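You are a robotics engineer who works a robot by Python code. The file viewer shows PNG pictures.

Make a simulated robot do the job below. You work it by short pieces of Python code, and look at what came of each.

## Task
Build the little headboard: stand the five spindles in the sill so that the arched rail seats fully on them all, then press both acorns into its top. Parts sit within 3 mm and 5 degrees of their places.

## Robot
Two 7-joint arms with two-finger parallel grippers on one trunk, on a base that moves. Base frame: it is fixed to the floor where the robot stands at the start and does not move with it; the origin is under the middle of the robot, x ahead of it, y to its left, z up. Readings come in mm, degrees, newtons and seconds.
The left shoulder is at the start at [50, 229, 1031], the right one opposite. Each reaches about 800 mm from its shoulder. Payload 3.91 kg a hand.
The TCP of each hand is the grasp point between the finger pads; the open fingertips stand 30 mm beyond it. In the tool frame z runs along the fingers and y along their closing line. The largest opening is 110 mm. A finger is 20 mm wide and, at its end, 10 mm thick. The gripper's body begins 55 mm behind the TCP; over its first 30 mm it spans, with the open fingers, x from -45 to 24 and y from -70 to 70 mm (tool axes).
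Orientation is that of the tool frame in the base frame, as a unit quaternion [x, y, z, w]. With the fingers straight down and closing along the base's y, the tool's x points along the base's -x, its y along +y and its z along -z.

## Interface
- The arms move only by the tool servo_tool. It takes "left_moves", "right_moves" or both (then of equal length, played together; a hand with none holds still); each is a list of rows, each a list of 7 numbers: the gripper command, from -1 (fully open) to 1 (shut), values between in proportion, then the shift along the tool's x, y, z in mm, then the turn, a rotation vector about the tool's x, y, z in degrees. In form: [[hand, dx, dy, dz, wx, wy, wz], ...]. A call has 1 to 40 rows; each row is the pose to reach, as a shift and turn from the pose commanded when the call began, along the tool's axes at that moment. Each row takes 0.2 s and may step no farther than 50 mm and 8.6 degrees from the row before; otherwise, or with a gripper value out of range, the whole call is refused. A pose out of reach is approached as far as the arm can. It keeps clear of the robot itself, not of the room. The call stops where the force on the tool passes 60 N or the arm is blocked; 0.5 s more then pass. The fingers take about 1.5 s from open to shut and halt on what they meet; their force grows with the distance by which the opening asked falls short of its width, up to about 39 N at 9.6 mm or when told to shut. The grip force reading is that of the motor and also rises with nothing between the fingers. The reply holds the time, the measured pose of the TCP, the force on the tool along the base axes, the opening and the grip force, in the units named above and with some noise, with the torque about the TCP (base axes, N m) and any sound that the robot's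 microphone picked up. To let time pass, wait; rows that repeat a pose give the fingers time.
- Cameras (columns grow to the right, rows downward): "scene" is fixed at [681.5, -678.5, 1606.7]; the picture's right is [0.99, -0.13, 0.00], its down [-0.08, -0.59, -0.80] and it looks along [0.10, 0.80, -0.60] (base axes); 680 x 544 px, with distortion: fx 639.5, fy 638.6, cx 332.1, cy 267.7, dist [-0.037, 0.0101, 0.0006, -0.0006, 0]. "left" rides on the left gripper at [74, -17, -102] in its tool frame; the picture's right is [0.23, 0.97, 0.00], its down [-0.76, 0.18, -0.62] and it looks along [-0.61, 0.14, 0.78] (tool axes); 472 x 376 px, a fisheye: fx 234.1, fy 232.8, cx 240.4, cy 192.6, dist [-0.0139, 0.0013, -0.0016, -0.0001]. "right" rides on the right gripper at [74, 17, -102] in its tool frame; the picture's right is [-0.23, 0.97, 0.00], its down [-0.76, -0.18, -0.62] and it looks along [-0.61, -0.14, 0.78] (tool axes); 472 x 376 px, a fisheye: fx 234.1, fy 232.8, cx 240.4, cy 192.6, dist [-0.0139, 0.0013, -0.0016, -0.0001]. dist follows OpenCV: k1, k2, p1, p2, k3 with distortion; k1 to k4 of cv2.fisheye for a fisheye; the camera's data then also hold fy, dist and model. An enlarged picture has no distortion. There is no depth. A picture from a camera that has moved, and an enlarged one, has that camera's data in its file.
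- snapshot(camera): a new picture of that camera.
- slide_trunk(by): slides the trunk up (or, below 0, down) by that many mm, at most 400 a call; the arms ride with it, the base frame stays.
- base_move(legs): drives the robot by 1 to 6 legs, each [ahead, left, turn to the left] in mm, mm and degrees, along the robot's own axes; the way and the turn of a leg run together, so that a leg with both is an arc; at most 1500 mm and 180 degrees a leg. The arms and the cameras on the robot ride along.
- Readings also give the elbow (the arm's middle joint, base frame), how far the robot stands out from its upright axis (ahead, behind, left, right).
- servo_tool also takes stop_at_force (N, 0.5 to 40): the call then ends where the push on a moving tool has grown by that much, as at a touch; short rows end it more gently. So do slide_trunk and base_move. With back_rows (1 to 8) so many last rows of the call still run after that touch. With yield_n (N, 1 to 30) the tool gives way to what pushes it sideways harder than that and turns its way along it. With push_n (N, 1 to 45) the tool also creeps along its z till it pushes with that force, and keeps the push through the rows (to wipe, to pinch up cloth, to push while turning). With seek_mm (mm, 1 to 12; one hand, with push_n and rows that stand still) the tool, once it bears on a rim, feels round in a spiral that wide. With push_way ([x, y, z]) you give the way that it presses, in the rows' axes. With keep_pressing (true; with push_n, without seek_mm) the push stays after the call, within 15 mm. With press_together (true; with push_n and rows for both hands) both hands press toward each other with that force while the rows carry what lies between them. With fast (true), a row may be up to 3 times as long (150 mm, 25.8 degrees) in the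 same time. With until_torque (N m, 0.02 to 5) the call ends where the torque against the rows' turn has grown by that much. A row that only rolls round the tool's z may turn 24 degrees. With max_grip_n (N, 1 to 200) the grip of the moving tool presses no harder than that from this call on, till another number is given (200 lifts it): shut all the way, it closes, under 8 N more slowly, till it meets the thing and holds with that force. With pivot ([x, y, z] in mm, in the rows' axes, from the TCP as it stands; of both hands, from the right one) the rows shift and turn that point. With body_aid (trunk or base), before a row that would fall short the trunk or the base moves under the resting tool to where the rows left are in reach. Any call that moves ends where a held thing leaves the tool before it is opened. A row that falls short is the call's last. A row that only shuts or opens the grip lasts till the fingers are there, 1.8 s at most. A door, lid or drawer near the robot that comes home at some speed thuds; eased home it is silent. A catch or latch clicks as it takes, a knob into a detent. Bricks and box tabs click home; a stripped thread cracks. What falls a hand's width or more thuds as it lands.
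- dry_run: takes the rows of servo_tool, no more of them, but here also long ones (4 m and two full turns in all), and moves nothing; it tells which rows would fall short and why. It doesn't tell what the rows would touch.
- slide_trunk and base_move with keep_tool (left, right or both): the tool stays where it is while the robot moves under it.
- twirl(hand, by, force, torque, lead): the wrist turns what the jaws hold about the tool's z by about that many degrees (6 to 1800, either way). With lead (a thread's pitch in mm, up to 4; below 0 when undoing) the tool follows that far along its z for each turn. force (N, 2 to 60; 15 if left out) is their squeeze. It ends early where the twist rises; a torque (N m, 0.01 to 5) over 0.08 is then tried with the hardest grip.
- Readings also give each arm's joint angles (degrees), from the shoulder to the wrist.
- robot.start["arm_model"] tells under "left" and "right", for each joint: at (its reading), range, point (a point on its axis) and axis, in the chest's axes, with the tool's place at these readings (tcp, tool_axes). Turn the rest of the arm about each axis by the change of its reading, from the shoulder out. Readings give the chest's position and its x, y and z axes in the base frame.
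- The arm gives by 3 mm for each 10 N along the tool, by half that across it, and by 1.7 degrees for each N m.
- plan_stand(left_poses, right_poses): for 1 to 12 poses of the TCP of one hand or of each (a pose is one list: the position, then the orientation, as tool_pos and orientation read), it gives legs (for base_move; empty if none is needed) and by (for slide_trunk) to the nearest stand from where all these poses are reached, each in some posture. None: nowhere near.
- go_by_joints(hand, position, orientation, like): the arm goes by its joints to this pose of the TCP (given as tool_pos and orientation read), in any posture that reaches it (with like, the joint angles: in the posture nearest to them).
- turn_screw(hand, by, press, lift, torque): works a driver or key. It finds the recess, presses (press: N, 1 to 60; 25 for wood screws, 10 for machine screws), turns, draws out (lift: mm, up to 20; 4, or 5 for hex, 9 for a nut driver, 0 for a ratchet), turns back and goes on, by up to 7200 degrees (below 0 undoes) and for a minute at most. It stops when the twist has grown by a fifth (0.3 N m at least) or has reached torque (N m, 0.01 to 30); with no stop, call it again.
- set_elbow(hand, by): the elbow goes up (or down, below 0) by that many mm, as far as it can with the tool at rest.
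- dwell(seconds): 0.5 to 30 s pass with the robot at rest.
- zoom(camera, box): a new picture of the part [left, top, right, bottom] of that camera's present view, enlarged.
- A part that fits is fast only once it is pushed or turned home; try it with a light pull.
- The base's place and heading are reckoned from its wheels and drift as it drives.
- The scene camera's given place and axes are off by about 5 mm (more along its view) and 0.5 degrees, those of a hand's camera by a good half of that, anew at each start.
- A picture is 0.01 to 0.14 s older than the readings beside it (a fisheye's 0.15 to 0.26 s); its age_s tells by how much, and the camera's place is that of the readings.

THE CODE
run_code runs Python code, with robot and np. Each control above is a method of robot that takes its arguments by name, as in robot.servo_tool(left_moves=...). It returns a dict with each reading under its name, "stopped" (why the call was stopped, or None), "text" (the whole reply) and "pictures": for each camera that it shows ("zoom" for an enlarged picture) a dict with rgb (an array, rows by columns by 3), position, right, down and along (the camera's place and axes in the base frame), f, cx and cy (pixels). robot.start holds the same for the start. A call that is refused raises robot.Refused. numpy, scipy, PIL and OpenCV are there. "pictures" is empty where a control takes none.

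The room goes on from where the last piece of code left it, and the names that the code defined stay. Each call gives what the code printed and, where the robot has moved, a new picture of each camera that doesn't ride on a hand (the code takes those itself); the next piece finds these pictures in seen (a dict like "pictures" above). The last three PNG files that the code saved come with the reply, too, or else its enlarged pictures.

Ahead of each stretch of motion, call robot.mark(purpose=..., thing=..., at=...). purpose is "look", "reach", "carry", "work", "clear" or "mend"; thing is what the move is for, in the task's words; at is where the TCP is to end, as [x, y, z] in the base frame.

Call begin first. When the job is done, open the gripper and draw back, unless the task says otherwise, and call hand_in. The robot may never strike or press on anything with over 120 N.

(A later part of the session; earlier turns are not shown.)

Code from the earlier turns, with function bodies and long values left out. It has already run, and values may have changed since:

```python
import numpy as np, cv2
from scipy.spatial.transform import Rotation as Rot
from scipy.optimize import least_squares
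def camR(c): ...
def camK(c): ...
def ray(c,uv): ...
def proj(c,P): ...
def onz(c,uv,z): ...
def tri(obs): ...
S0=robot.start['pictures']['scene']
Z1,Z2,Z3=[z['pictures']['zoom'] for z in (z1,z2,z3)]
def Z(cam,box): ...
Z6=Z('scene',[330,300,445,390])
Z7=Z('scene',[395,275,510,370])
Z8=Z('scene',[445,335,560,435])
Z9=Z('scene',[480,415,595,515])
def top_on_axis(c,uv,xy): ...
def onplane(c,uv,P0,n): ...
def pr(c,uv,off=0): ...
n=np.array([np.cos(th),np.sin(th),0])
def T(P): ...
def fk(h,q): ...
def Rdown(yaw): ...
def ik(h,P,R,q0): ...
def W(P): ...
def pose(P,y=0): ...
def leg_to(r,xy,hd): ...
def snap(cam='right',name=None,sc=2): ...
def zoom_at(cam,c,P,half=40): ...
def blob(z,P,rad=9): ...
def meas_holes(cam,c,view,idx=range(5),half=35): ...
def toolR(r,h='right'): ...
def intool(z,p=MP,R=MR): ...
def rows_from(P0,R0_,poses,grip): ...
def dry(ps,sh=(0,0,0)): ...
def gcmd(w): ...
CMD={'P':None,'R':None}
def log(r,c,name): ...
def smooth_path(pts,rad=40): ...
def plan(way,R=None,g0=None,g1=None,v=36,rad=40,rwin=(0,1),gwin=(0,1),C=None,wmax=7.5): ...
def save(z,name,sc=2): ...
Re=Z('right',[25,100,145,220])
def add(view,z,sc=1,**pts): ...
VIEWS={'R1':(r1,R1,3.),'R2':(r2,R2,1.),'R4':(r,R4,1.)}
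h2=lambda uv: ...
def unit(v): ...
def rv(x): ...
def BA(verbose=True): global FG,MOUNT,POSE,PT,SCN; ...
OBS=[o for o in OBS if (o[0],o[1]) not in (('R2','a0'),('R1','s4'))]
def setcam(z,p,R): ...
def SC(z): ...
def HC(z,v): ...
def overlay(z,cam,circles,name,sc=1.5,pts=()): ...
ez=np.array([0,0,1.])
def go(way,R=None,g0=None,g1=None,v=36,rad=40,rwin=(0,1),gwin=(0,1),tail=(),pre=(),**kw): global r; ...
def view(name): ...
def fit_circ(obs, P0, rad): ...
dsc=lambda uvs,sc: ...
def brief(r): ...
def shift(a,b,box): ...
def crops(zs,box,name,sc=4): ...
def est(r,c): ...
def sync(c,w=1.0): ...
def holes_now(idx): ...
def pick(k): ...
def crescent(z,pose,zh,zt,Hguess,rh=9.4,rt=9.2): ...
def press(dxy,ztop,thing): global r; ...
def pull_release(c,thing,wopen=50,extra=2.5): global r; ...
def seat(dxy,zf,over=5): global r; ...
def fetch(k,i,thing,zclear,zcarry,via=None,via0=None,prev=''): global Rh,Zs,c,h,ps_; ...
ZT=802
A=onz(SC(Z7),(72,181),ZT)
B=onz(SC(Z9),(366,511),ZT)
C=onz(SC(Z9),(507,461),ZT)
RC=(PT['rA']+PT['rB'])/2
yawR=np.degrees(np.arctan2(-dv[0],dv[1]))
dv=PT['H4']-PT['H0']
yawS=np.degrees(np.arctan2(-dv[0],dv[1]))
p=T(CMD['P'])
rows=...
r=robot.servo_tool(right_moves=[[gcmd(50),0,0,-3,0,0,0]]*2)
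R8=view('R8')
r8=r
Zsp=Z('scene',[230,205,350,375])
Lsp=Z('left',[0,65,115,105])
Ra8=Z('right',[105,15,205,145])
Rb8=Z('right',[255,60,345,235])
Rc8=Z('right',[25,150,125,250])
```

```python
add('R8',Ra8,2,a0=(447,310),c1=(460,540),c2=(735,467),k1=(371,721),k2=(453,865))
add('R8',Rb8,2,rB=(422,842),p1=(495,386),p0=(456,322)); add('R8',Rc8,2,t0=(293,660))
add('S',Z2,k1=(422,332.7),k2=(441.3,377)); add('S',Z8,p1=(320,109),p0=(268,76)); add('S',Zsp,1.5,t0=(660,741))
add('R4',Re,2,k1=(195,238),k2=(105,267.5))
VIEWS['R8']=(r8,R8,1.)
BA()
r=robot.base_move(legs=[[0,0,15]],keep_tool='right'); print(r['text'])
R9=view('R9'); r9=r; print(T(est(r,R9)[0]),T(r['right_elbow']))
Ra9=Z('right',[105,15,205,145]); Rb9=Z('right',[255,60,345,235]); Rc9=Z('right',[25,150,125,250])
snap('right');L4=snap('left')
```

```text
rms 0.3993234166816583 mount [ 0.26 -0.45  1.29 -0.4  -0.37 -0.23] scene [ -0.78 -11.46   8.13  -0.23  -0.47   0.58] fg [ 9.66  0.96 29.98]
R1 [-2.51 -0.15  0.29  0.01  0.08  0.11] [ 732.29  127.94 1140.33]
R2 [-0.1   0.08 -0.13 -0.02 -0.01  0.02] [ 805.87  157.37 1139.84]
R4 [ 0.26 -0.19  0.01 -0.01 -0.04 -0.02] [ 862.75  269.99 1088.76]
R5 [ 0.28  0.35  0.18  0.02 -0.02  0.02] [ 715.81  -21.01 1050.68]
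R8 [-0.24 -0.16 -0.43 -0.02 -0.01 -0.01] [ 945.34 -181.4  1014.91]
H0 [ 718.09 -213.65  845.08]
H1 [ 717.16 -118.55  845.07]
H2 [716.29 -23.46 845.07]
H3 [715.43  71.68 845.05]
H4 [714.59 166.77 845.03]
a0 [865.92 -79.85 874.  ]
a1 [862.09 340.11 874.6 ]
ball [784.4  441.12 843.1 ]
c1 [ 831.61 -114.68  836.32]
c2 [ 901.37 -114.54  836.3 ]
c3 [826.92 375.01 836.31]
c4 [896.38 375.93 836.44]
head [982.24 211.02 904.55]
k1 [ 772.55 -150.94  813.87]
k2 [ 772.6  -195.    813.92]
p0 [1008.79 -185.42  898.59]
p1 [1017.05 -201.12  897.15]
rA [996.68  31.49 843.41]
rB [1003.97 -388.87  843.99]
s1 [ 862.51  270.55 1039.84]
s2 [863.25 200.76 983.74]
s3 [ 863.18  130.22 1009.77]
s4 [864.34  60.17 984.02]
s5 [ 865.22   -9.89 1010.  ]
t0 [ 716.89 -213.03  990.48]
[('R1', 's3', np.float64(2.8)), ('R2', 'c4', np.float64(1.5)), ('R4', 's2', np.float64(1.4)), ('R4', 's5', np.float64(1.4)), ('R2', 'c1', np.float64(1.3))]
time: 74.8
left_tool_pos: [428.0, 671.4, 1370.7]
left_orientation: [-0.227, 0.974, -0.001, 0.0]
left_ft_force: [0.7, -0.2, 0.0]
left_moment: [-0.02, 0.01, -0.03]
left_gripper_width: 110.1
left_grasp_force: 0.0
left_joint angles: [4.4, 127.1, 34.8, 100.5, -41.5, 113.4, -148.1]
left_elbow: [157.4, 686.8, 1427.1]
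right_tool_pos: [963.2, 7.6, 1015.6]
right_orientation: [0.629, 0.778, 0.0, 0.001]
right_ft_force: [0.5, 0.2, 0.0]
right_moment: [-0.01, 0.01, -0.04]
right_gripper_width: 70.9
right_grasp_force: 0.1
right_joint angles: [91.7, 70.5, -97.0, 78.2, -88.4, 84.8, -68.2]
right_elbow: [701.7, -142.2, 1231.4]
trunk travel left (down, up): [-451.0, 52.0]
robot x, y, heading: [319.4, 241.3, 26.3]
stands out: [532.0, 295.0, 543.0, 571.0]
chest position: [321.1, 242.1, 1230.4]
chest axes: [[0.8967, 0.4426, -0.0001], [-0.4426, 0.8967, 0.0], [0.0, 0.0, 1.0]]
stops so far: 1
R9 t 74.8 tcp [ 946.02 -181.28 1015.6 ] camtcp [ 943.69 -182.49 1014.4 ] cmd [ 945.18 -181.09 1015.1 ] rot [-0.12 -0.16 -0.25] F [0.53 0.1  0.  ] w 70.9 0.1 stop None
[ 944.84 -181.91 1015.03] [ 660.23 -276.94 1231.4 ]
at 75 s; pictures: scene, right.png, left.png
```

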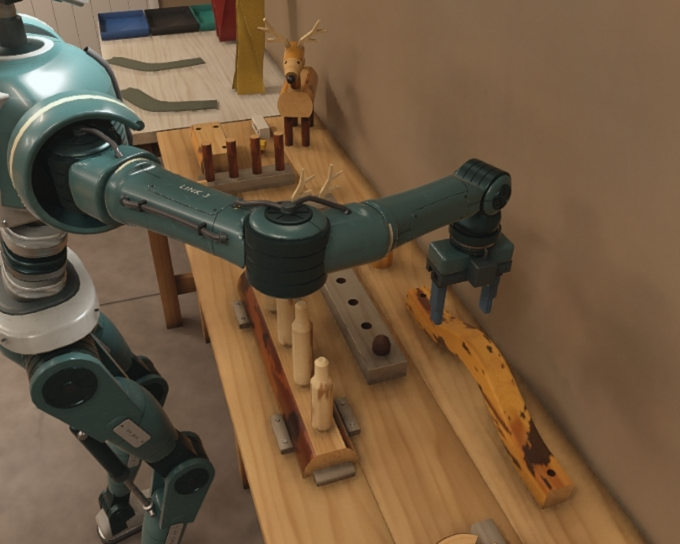

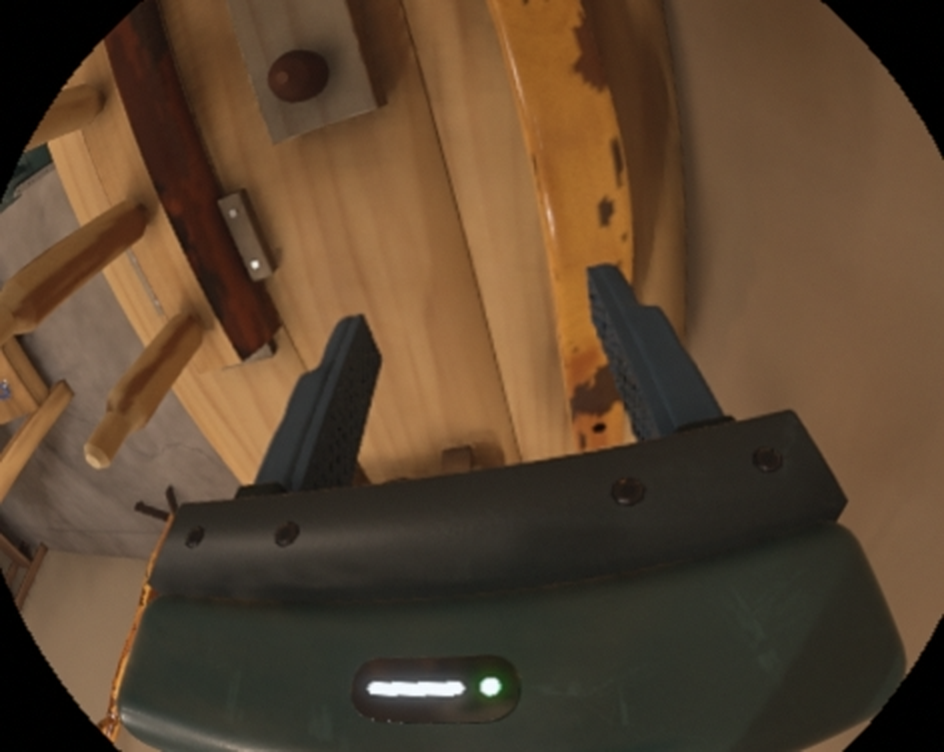

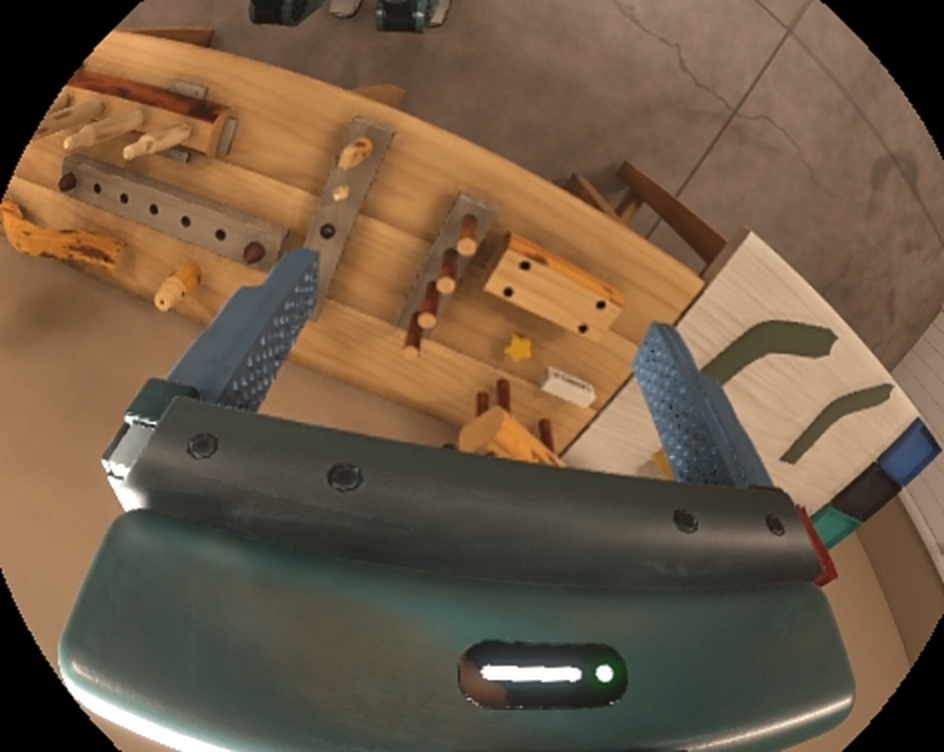

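```python
def gray(z): return cv2.GaussianBlur(cv2.cvtColor(z['rgb'],cv2.COLOR_RGB2GRAY).astype(np.float32),(0,0),.8)
def track(a,b,uv,hw=14,sr=14,guess=None):
    A_,B_=gray(a),gray(b); g=np.array(uv if guess is None else guess,float)
    t=cv2.getRectSubPix(A_,(2*hw+1,2*hw+1),tuple(map(float,uv))); s=cv2.getRectSubPix(B_,(2*(hw+sr)+1,)*2,tuple(map(float,g)))
    m=cv2.matchTemplate(s,t,cv2.TM_CCOEFF_NORMED); j,i=np.unravel_index(m[1:-1,1:-1].argmax(),(m.shape[0]-2,m.shape[1]-2)); j+=1;i+=1
    dx=.5*(m[j,i-1]-m[j,i+1])/(m[j,i-1]-2*m[j,i]+m[j,i+1]); dy=.5*(m[j-1,i]-m[j+1,i])/(m[j-1,i]-2*m[j,i]+m[j+1,i])
    return g+[i+dx-sr,j+dy-sr],m[j,i]
def pnp(obs,P0,R0_,sp=3,sa=.3):
    ob=[(P,unit(camR(z).T@ray(z,uv))) for P,z,uv in obs]
    def f(x):
        R=rv(x[3:])@R0_; o=P0+x[:3]+R@MOUNT[0]; Rc_=R@MOUNT[1]
        return np.concatenate([(unit(Rc_.T@(P-o))-d)/.001 for P,d in ob]+[x[:3]/sp,x[3:]/sa])
    s=least_squares(f,np.zeros(6),loss='soft_l1'); print('pnp corr',T(s.x[:3]),T(s.x[3:]),'rms',s.fun.std().round(2)); return P0+s.x[:3],rv(s.x[3:])@R0_
mp={id(Ra8):Ra9,id(Rb8):Rb9,id(Rc8):Rc9}; ob=[]
for v,k,z,uv in OBS:
    if v=='R8':
        q,sc_=track(z,mp[id(z)],uv); print(k,q-uv,round(float(sc_),2)); ob.append((PT[k],mp[id(z)],q))
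P9,Rr9=pnp(ob,*est(r9,R9)); print(T(P9))
RC=(PT['rA']+PT['rB'])/2; dv=PT['rA']-PT['rB']; yawR=np.degrees(np.arctan2(-dv[0],dv[1])); dv=PT['H4']-PT['H0']; yawS=np.degrees(np.arctan2(-dv[0],dv[1])); print(T(RC),yawR,yawS)
CMD['P']=P9.copy(); CMD['R']=Rot.from_matrix([CMD['R'],Rr9]).mean([.3,.7]).as_matrix()
q=T(RC)
rows,_=plan([(q[0],q[1],975),(q[0],q[1],878)],R=Rdown(yawR-90),g0=gcmd(70),v=30,rad=35)
print(len(rows),robot.dry_run(right_moves=rows)['text'])
```

```text
a0 [-2.72 -2.47] 0.98
c1 [-1.78 -1.02] 0.98
c2 [-1.84 -2.62] 0.99
k1 [-1.82 -0.85] 1.0
k2 [-1.13 -0.81] 1.0
rB [ 0.27 -3.5 ] 0.99
p1 [-0.56 -3.51] 0.99
p0 [-0.8  -3.45] 1.0
t0 [1.7  1.15] 1.0
pnp corr [0.04 0.26 0.42] [-0.01 -0.08  0.02] rms 0.31
[ 944.88 -181.65 1015.44]
[1000.32 -178.69  843.7 ] 12.294650434102106 11.827766106721013
8 every row is in reach
at 75 s; pictures: scene
```

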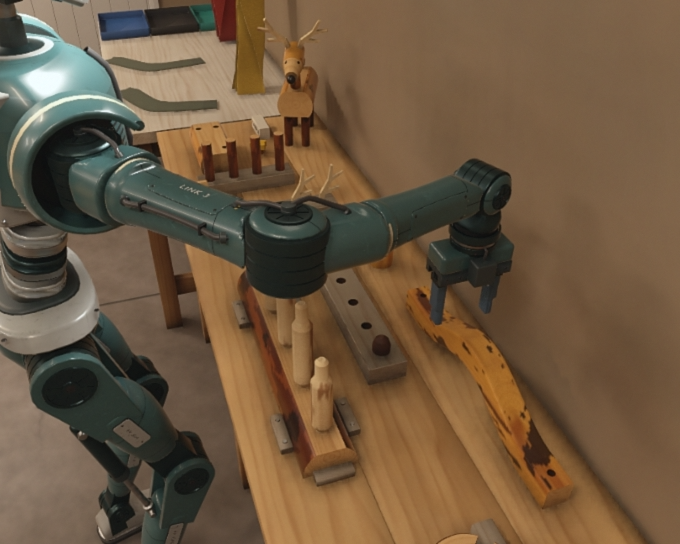

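```python
go([(q[0]-.4,q[1],975),(q[0]-.4,q[1],876)],R=Rdown(yawR-90),g0=gcmd(70),g1=gcmd(60),v=32,rad=35,tail=[1])
R10=view('R10'); r10=r; sync(R10,.3); print(r['right_moment'],T(r['right_elbow']))
snap('right'); Zr=Z('scene',[390,200,600,520]); save(Zr,'a',1.5)
```

```text
R10 t 77.9 tcp [1000.44 -178.9   876.9 ] camtcp [ 999.21 -179.25  876.81] cmd [ 999.92 -178.69  876.  ] rot [ 0.07 -0.03 -0.16] F [ 0.47 -0.2  -0.6 ] w 43.9 39.1 stop None
est [ 999.79 -179.14  876.9 ] tilt [ -0.02   0.02 -89.15]
[0.0, 0.0, 0.03] [ 720.47 -207.19 1171.5 ]
at 78 s; pictures: scene, right.png, a.png
```

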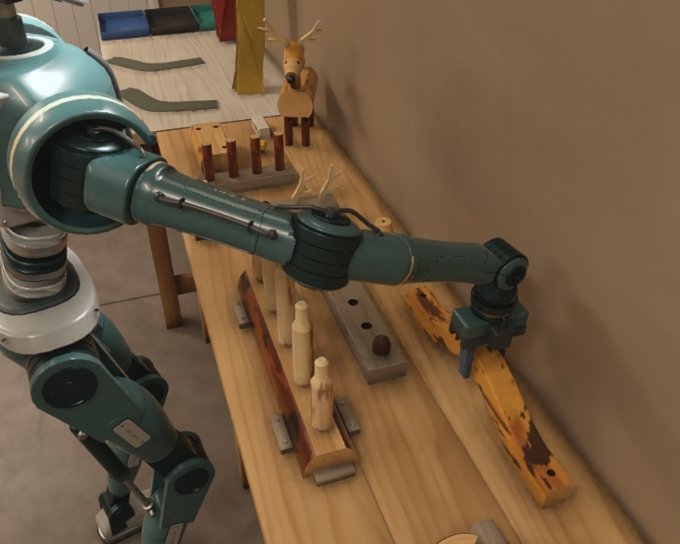

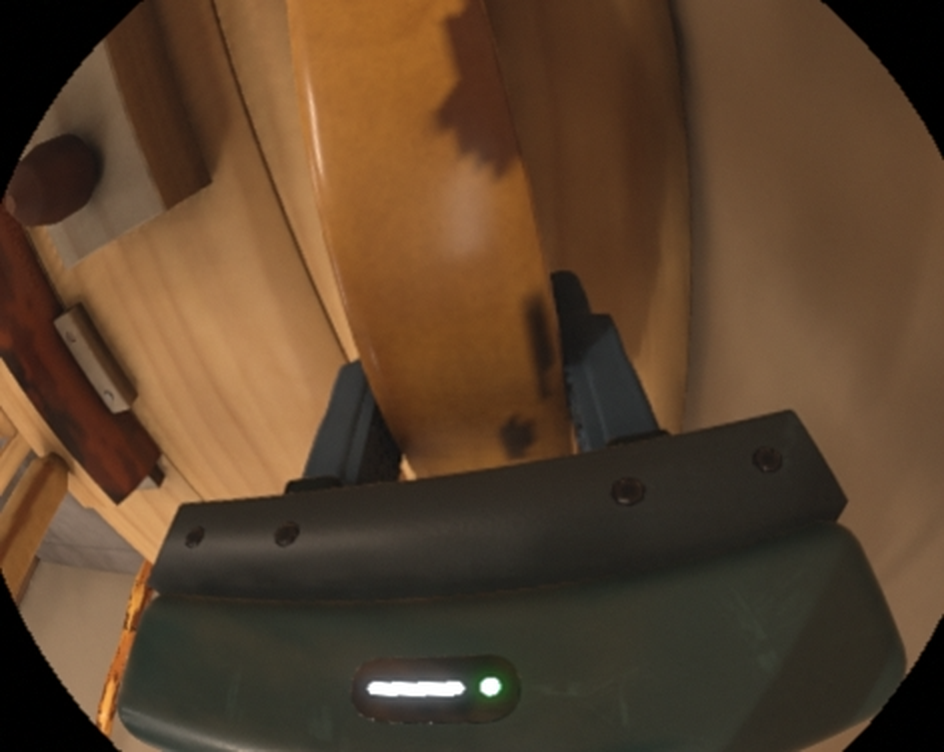

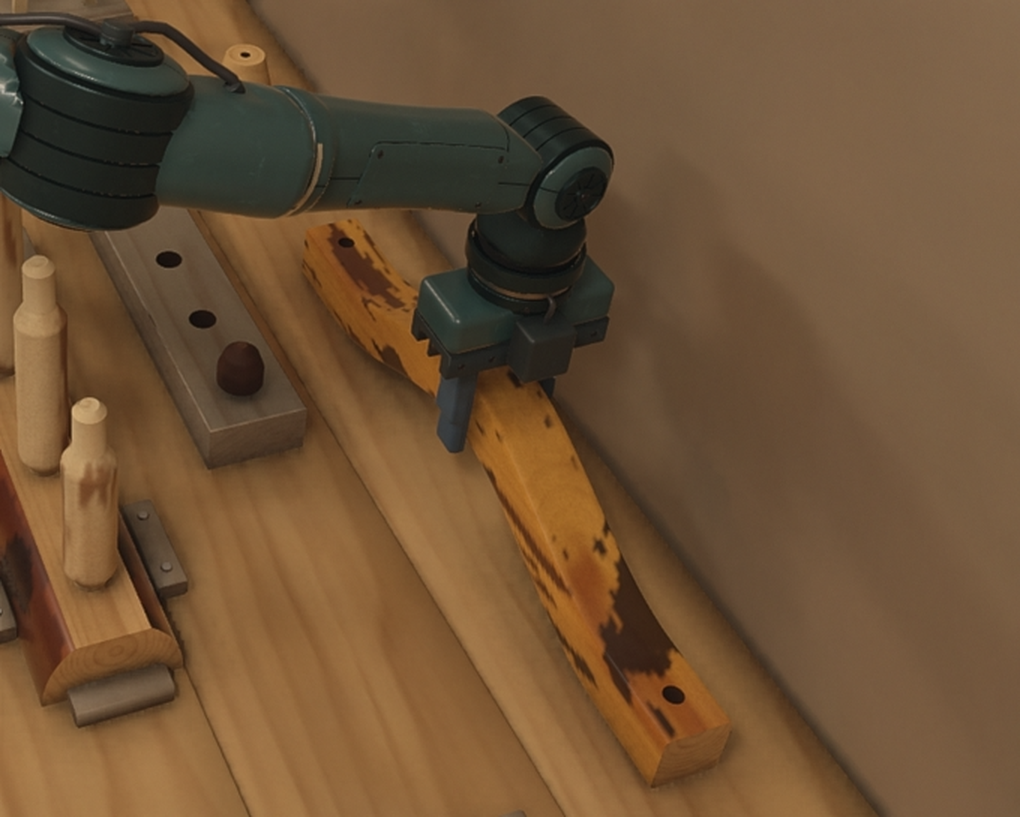

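```python
RH={}
for k in ('rA','rB'):
    z=SC(zoom_at('scene',SC(S0),PT[k],40)); b=blob(z,PT[k],6); print(k,None if b is None else (T(b[1]),b[2],b[3])); RH[k]=z
Rref=Z('right',[150,10,310,240])
print('p0',T(onz(HC(R10,est(r10,R10)),h2((517,435)),PT['p0'][2])))
robot.mark(purpose='carry',thing='arched rail',at=list(W((715.3,-23.5,1036))))
way=[(996,-176,965),(830,-23.5,1104),(715.3,-23.5,1100),(715.3,-23.5,1083)]
RS_=Rdown(yawS-90)
rows,_=plan(way,R=RS_,g0=1,v=32,rad=[45,50,15]); t=robot.dry_run(right_moves=rows)['text']; print(len(rows),t)
if t.startswith('every'):
    go(way,R=RS_,g0=1,v=32,rad=[45,50,15],tail=[1,1])
    R11=view('R11'); r11=r; sync(R11,.3); print(T(r['right_moment']),T(r['right_elbow']),r['right_joint angles'])
    Rref2=Z('right',[150,10,310,240])
    snap('right'); Zr=Z('scene',[210,170,400,440]); save(Zr,'a',1.5)
    L5=robot.snapshot(camera='left')['pictures']['left']; Lr=Z('left',[10,50,100,110]); save(Lr,'b')
```

```text
rA None
rB (array([1003.68, -388.82,  843.99]), np.float64(6.093143073004894), np.float64(0.06680820261992287))
p0 [1007.85 -183.68  898.59]
17 every row is in reach
R11 t 81.9 tcp [ 715.95  -23.65 1081.  ] camtcp [ 713.62  -26.09 1081.98] cmd [ 715.3  -23.5 1083. ] rot [ 0.08 -0.01 -0.24] F [-0.9   0.08 -3.6 ] w 43.9 39.4 stop None
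est [ 714.79  -24.84 1081.47] tilt [  0.11   0.08 -89.7 ]
[ 0.    0.   -0.02] [ 619.09 -308.29 1241.6 ] [98.4, 79.9, -88.3, 139.3, -81.4, 95.3, -15.6]
at 82 s; pictures: scene, right.png, a.png, b.png
```

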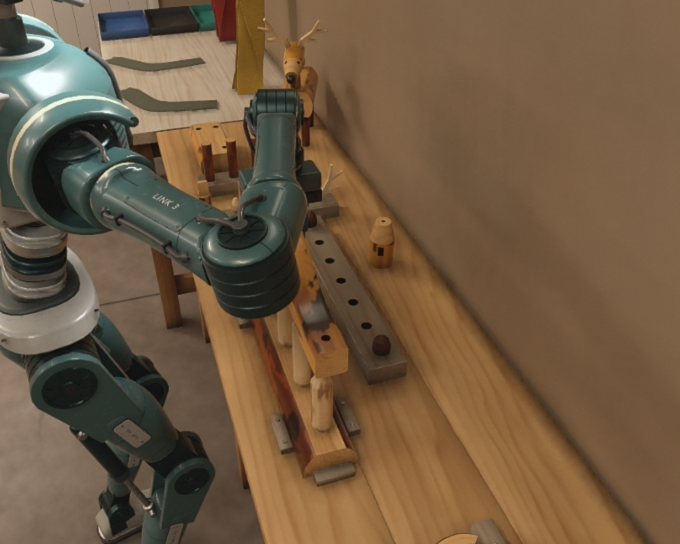

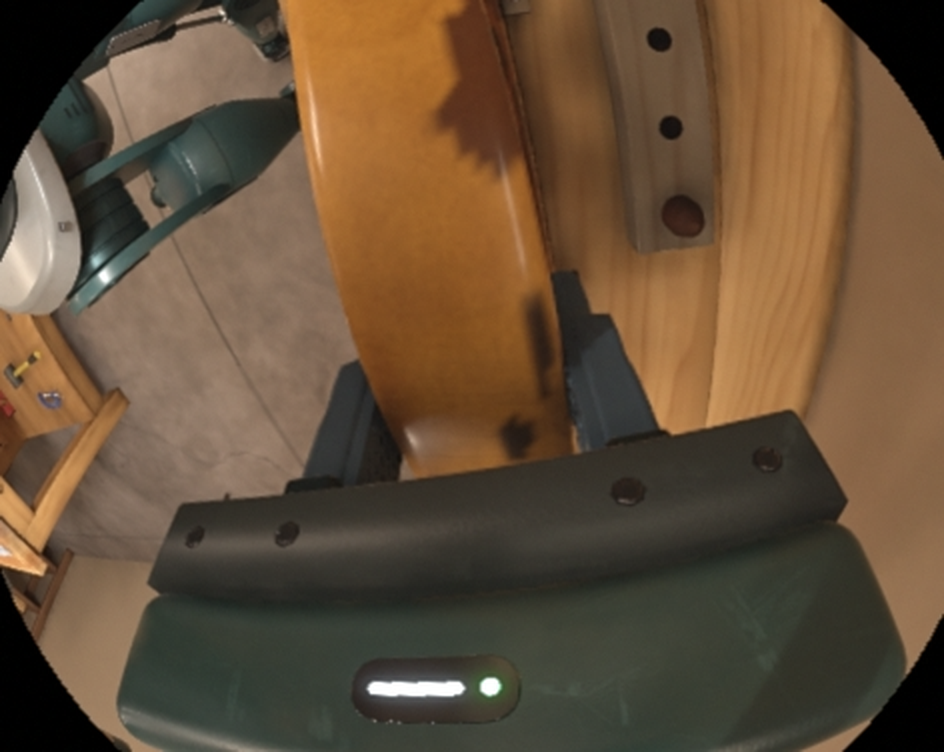

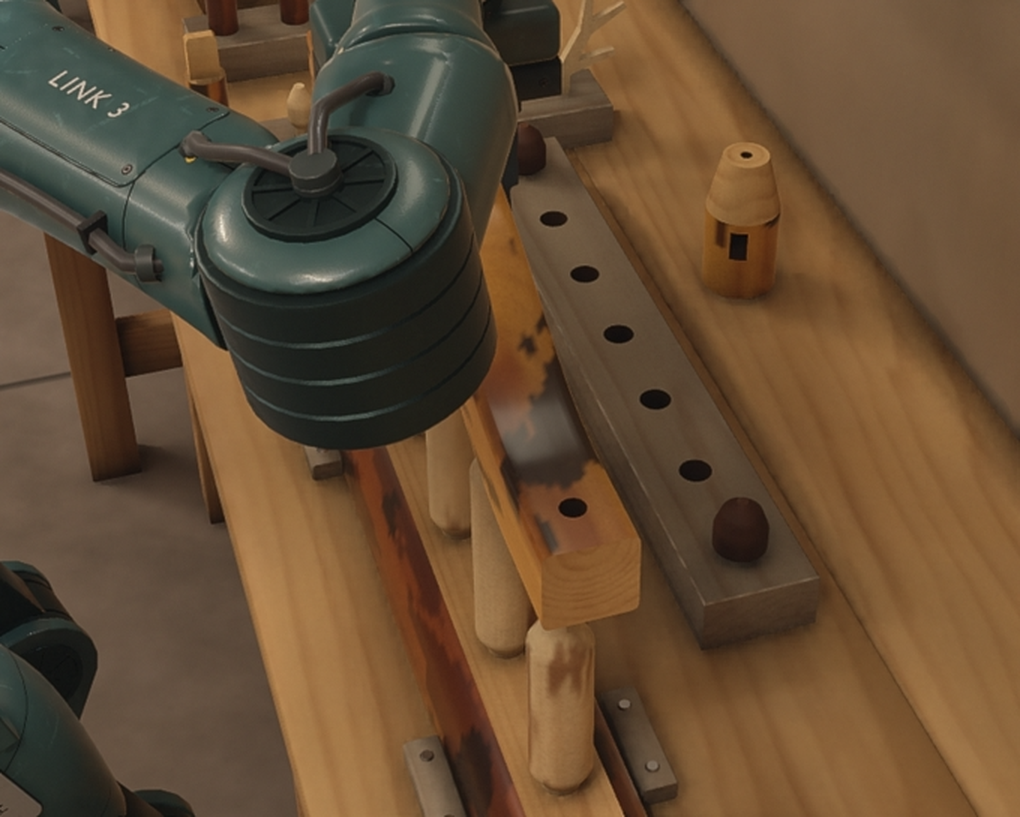

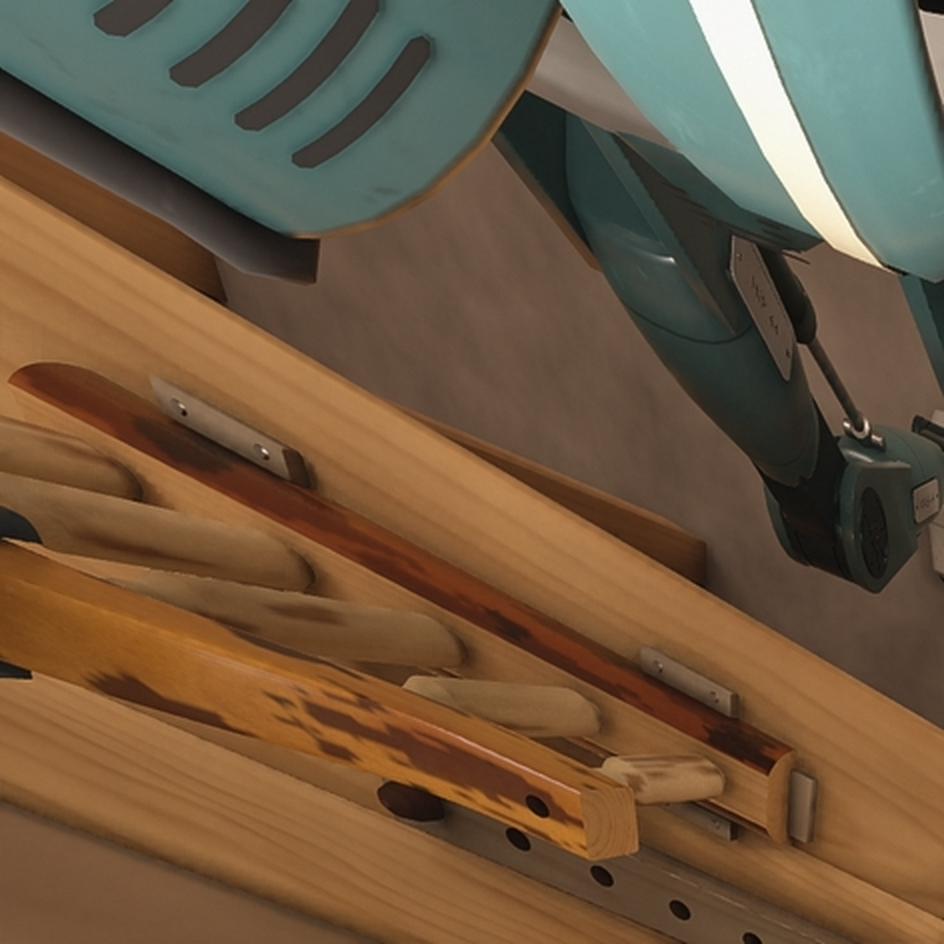

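```python
G={}
for i in range(5):
    P=W((865-.6*i,-10+70*i,836.3)); z=SC(zoom_at('scene',SC(S0),P,40)); b=blob(z,P,9.7); G['g%d'%i]=b[1]; print(i,T(b[1]),round(b[2],2))
pe=est(r11,R11); ob=[]
for k in ('g0','g1'):
    z=zoom_at('right',HC(R11,pe),G[k],30); b=blob(HC(z,pe),G[k],9.7); print(k,T(b[1]-G[k])); ob.append((G[k],z,b[0]))
Rk=Z('right',[300,80,375,140]); overlay(Rk,HC(Rk,pe),[],'a',2,pts=[PT['a0'],PT['c1'],PT['c2']])
P10,Rr10=est(r10,R10)
inh={k:Rr10.T@(PT[k]-.3*n-P10) for k in ('rA','rB')}; print(inh)
pred={k:pe[0]+pe[1]@v for k,v in inh.items()}; print({k:T(v) for k,v in pred.items()})
zB=SC(zoom_at('scene',SC(S0),pred['rB'],45)); bB=blob(zB,pred['rB'],6); print('rB scene',T(bB[1]),bB[2]); save(zB,'b',1.5)
Lk=Z('left',[60,60,180,165]); save(Lk,'c')
print(track(Rref,Rref2,proj(Rref,onz(R10,h2((517,435)),898)),25),proj(Rref,onz(R10,h2((517,435)),898)))
print(track(Rref,Rref2,proj(Rref,onz(R10,h2((455,125)),880)),30),proj(Rref,onz(R10,h2((455,125)),880)))
```

```text
0 [865.68  -9.03 836.3 ] 9.8
1 [865.04  61.12 836.3 ] 9.74
2 [864.38 131.19 836.3 ] 9.72
3 [863.65 201.18 836.3 ] 9.72
4 [863.05 271.43 836.3 ] 9.68
g0 [-0.13 -2.78  0.  ]
g1 [ 0.55 -2.77  0.  ]
{'rA': array([210.66,  -0.25,  33.49]), 'rB': array([-209.76,    0.77,   32.92])}
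{'rA': array([ 713.45,  185.89, 1048.43]), 'rB': array([ 716.67, -234.52, 1048.1 ])}
rB scene [ 716.77 -233.37 1048.1 ] 6.073378265514803
(array([287.91, 431.57]), np.float32(0.95862937)) [288.09 431.51]
(array([237.61, 167.27]), np.float32(0.9953385)) [237.72 166.2 ]
at 82 s; pictures: a.png, b.png, c.png
```

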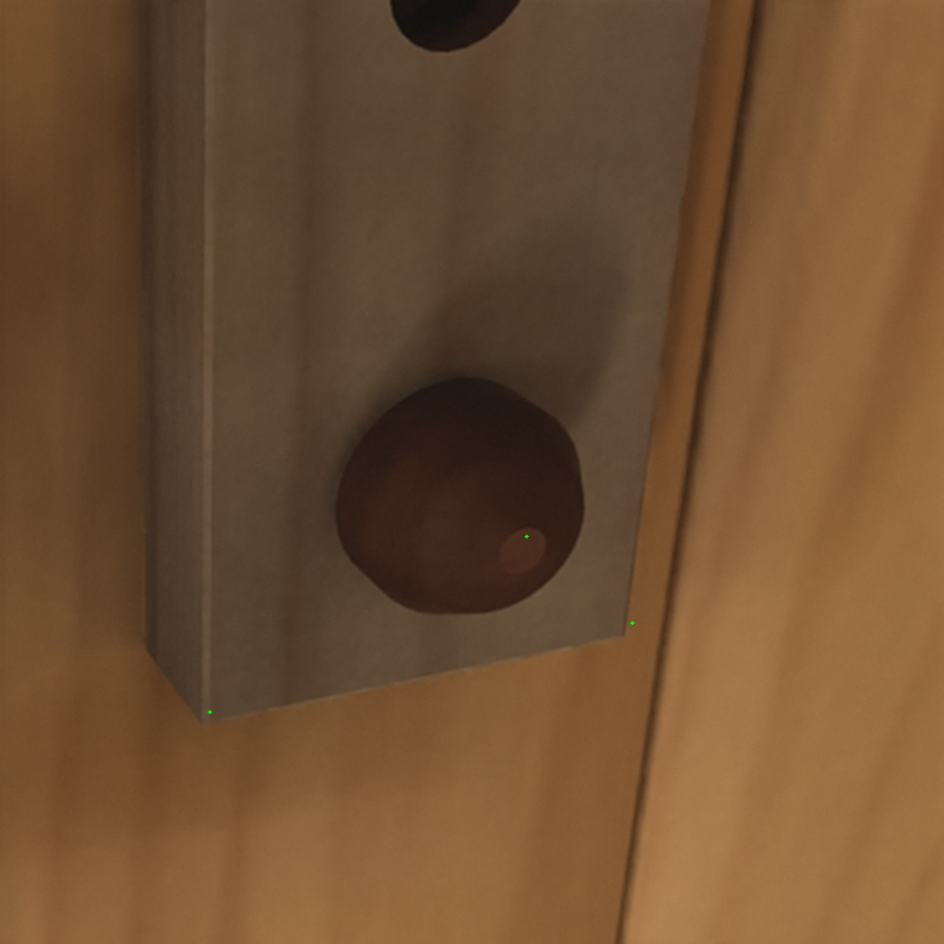

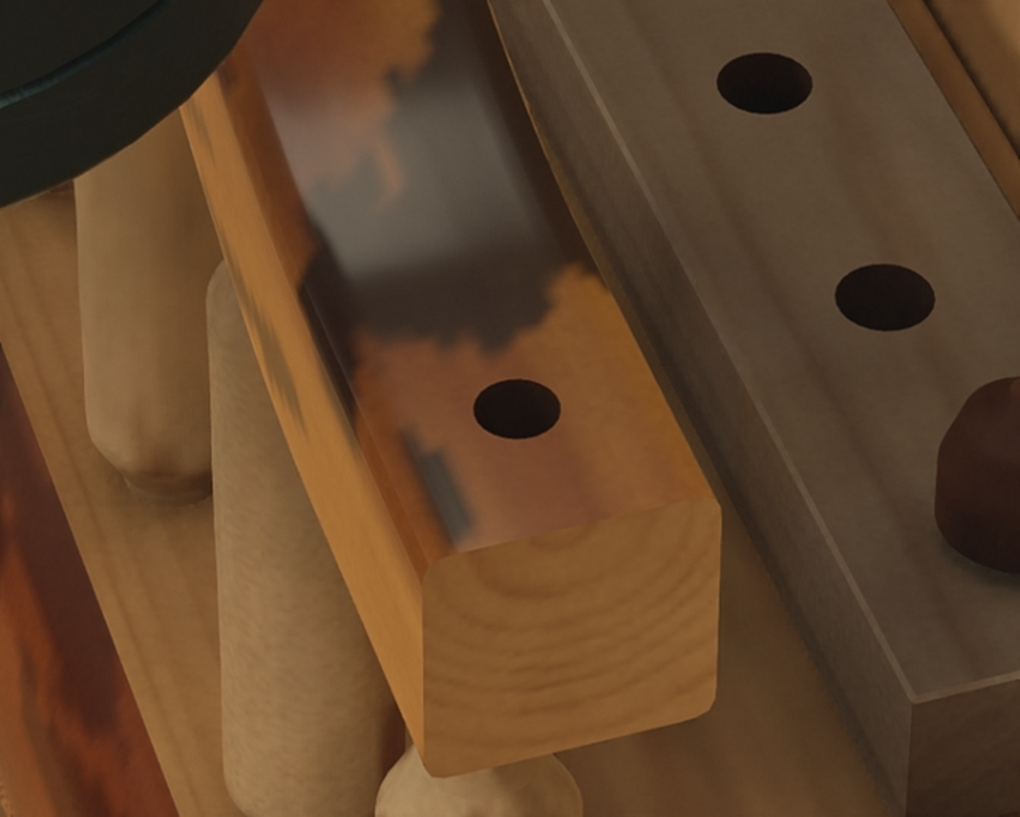

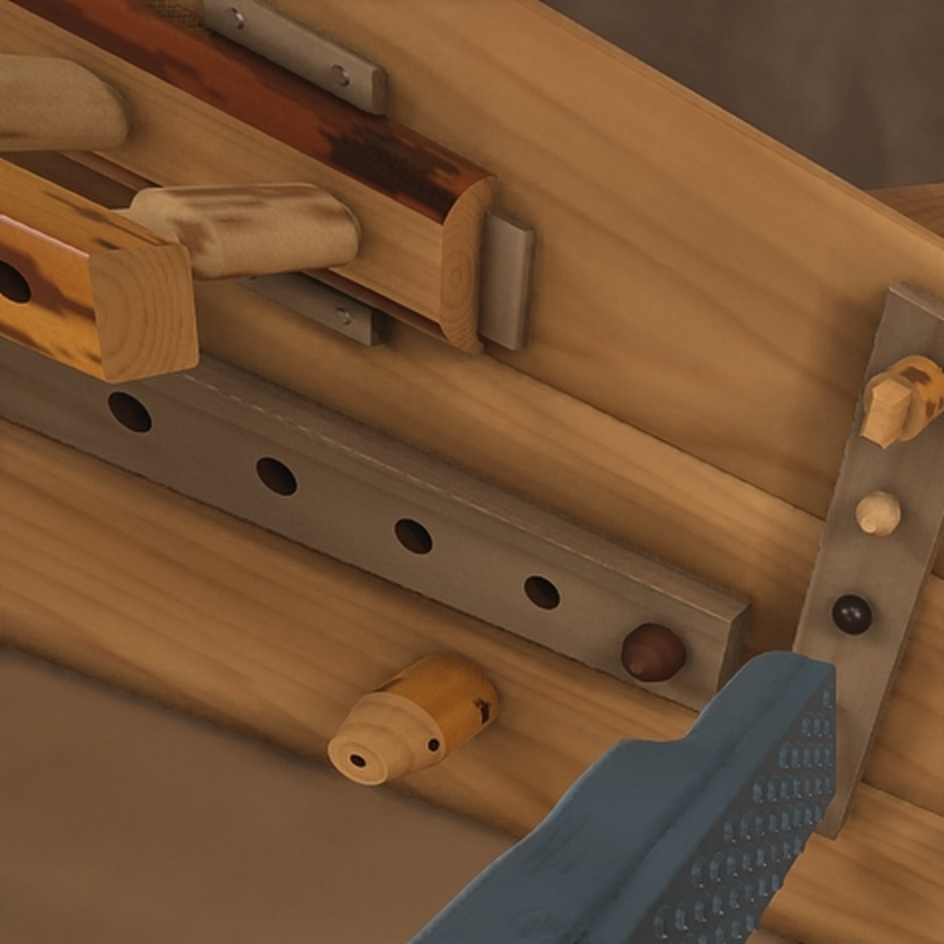

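```python
ob+=[(PT['a0'],Rk,h2((523,551))),(PT['c1'],Rk,h2((205,724))),(PT['c2'],Rk,h2((626,635)))]
P11,Rr11=pnp(ob,*pe,sp=1.2,sa=.15); print(T(P11),T(Rot.from_matrix(Rr11@RS_.T).as_rotvec(degrees=True)))
pred={k:P11+Rr11@v for k,v in inh.items()}; print({k:T(v) for k,v in pred.items()})
K={k:onz(SC(Z2),uv,813.9) for k,uv in dict(fl2=(195,118),fl1=(206,150),bl2=(314,93),bl1=(326,123),fr1=(280,370),fr2=(296,416)).items()}
print({k:T(v) for k,v in K.items()})
lo=[(G['g1'],Lk,(130,412)),(G['g2'],Lk,(277,476.5)),(G['g3'],Lk,(413.5,536.5)),(G['g4'],Lk,(542,592.5)),(PT['ball'],Lk,(852.5,614.5)),(PT['head'],Lk,(357.5,760.5)),(PT['a1'],Lk,(636,668)),(K['fl1'],Lk,(234,17)),(K['fl2'],Lk,(339,75)),(K['bl2'],Lk,(343,316)),(K['fr2'],Lr,(178,409)),(K['fr1'],Lr,(259,452)),(G['g0'],Lr,(518,839.5))]
def camfit(obs,c0):
    ob=[(P,unit(camR(z).T@ray(z,h2(uv)))) for P,z,uv in obs]; R0c=Rot.from_matrix(camR(c0)).as_matrix()
    f=lambda x:np.concatenate([(unit((rv(x[3:])@R0c).T@(P-c0['position']-x[:3]))-d)/.0005 for P,d in ob]+[x[:3]/4,x[3:]/.5])
    s=least_squares(f,np.zeros(6),loss='soft_l1'); print(s.x,np.linalg.norm(s.fun[:-6].reshape(-1,3),axis=1)); return c0['position']+s.x[:3],rv(s.x[3:])@R0c
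LP=camfit(lo,L5)
La=setcam(Z('left',[40,70,90,115]),*LP); bA=blob(La,pred['rA'],6)
print('rA left',T(onz(setcam(Lr,*LP),h2((537,806)),pred['rA'][2])), None if bA is None else T(bA[1]))
SCn=(PT['H0']+PT['H4'])/2-.8*n; us=unit(PT['H4']-PT['H0'])
print('targets',T(SCn+210.2*us),T(SCn-210.2*us))
overlay(La,La,[(pred['rA'],6)],'a',2)
```

```text
pnp corr [-0.21  1.89  0.66] [ 0.02 -0.02  0.23] rms 0.62
[ 714.58  -22.94 1082.13] [ 0.14 -0.04 -0.  ]
{'rA': array([ 712.42,  187.79, 1049.17]), 'rB': array([ 717.31, -232.6 , 1048.68])}
{'fl2': array([659.78, 146.34, 813.9 ]), 'fl1': array([660.36, 101.  , 813.9 ]), 'bl2': array([770.46, 148.69, 813.9 ]), 'bl1': array([769.51, 104.6 , 813.9 ]), 'fr1': array([ 662.49, -153.23,  813.9 ]), 'fr2': array([ 663.21, -196.56,  813.9 ])}
[10.93 -5.22  8.9   0.17  0.64  0.07] [1.41 1.48 2.11 2.58 1.04 2.49 1.3  4.55 0.8  3.1  2.76 2.31 0.97]
rA left [ 714.64  183.47 1049.17] None
targets [713.6  186.75 845.03] [ 717.48 -233.63  845.08]
at 82 s; pictures: a.png
```

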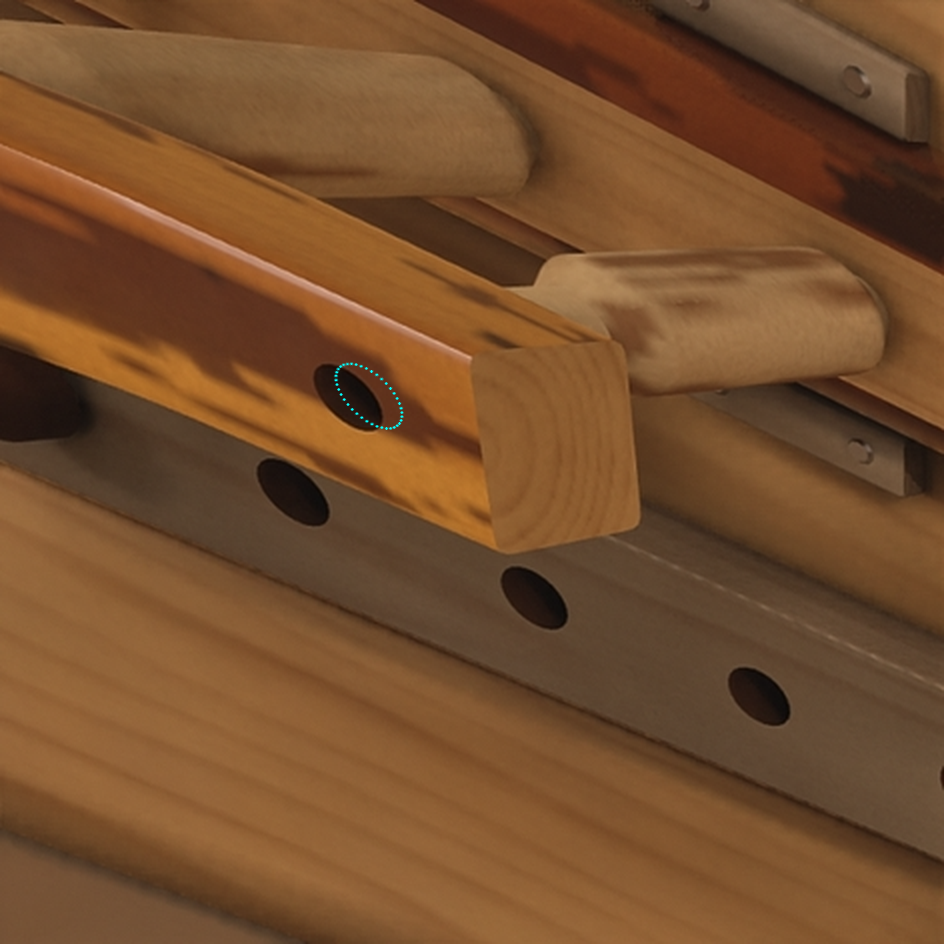

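```python
def camfit(obs,c0,sp=2.5,sg=.001):
    ob=[(P,unit(camR(z).T@ray(z,h2(uv)))) for P,z,uv in obs]; R0c=Rot.from_matrix(camR(c0)).as_matrix()
    f=lambda x:np.concatenate([(unit((rv(x[3:])@R0c).T@(P-c0['position']-x[:3]))-d)/sg for P,d in ob]+[x[:3]/sp,x[3:]/.5])
    s=least_squares(f,np.zeros(6)); print(s.x,np.linalg.norm(s.fun[:-6].reshape(-1,3),axis=1)); return c0['position']+s.x[:3],rv(s.x[3:])@R0c
LP2=camfit(lo,L5)
for lp in (LP,LP2):
    c_=setcam(La,*lp); print('rA',T(onz(c_,h2((349,398)),1049)))
    for zz,uvs in ((946.4,[(541,266),(553,256),(575,253),(640,393),(665,394)]),(859,[(815,247),(850,263),(880,300),(888,335),(875,365),(850,376)])):
        pts=np.array([onz(c_,h2(uv),zz)[:2] for uv in uvs]); s=least_squares(lambda x:np.linalg.norm(pts-x,axis=1)-15.8,PT['H4'][:2]); print(' spindle',T(np.r_[s.x,zz]),s.fun)
c_=setcam(La,*LP2);H=PT['H4']-.8*n
overlay(La,c_,[(pred['rA'],6),(H+14*ez,15.8),(H+101*ez,15.8),(H+111*ez,9.2)],'a',2)
```

```text
[ 4.45 -2.41  2.73 -0.06 -0.   -0.01] [1.31 1.17 1.33 1.42 0.42 0.61 0.86 3.14 1.36 1.54 1.43 1.2  1.52]
rA [ 715.03  183.73 1049.  ]
 spindle [714.46 165.22 946.4 ] [ 0.45  0.09 -0.23 -0.54  0.81]
 spindle [712.91 167.38 859.  ] [ 0.25  0.72  0.44 -0.48 -0.54  1.57]
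rA [ 712.26  186.24 1049.  ]
 spindle [712.92 166.84 946.4 ] [ 0.43  0.05 -0.27 -0.58  0.74]
 spindle [712.34 168.31 859.  ] [ 0.2   0.73  0.47 -0.49 -0.59  1.58]
at 82 s; pictures: a.png
```

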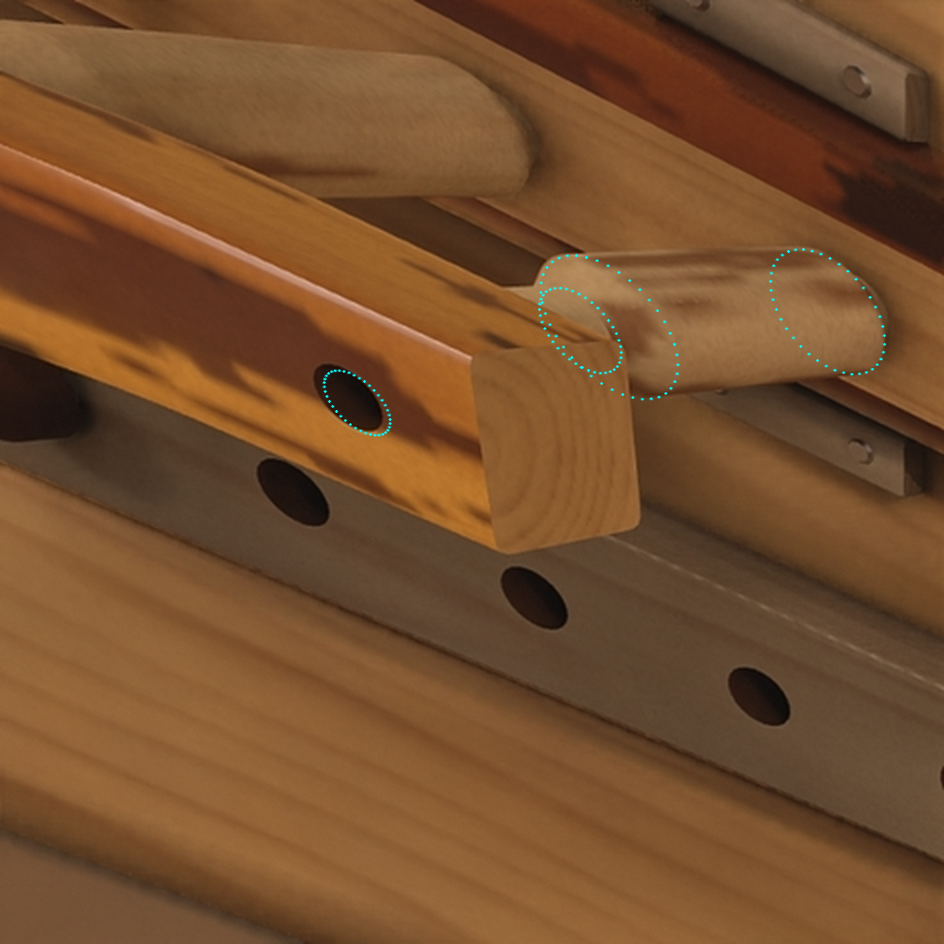

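```python
p=T(CMD['P']); x,y=p[0]+.6,p[1]-.2
def zrows(x,y,zs,g=1,R=None,**kw):
    global r
    R=CMD['R'] if R is None else R
    r=robot.servo_tool(right_moves=rows_from(CMD['P'],CMD['R'],[(W((x,y,z_)),R) for z_ in zs],g),**kw)
    if r['stopped']: CMD['P']=np.array(r['right_tool_pos']);CMD['R']=toolR(r)
    else: CMD['P'],CMD['R']=W((x,y,zs[-1])),R
    brief(r); return view('z')
c=zrows(x,y,[1079,1073,1068,1064,1060,1056])
if r['stopped'] is None and r['right_ft_force'][2]<5:
    c=zrows(x,y,[1052,1046,1040,1035,1031,1028])
Zr=Z('scene',[240,270,390,440]); save(Zr,'a',1.5)
La=Z('left',[25,60,95,120]); save(La,'b')
```

```text
time: 83.4
right_tool_pos: [708.0, 117.6, 1056.2]
right_ft_force: [-0.2, 0.5, -3.8]
right_moment: [0.01, -0.01, -0.03]
right_gripper_width: 43.9
right_grasp_force: 39.3
stops so far: 1
z t 83.4 tcp [ 717.32  -23.41 1056.2 ] camtcp [ 714.39  -25.83 1056.57] cmd [ 715.75  -24.1  1056.  ] rot [-0.    0.02 -0.15] F [-0.1   0.53 -3.8 ] w 43.9 39.3 stop None
time: 85.1
right_tool_pos: [707.4, 119.5, 1044.6]
right_ft_force: [-1.1, -0.1, 34.7]
right_moment: [-0.08, 0.18, -0.01]
right_gripper_width: 43.9
right_grasp_force: 38.4
stops so far: 1
z t 85.1 tcp [ 717.1   -21.43 1044.6 ] camtcp [ 713.77  -24.56 1044.66] cmd [ 715.75  -24.1  1028.  ] rot [ 0.19 -0.54  0.02] F [-1.1   0.12 34.7 ] w 43.9 38.4 stop None
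at 85 s; pictures: scene, a.png, b.png
```

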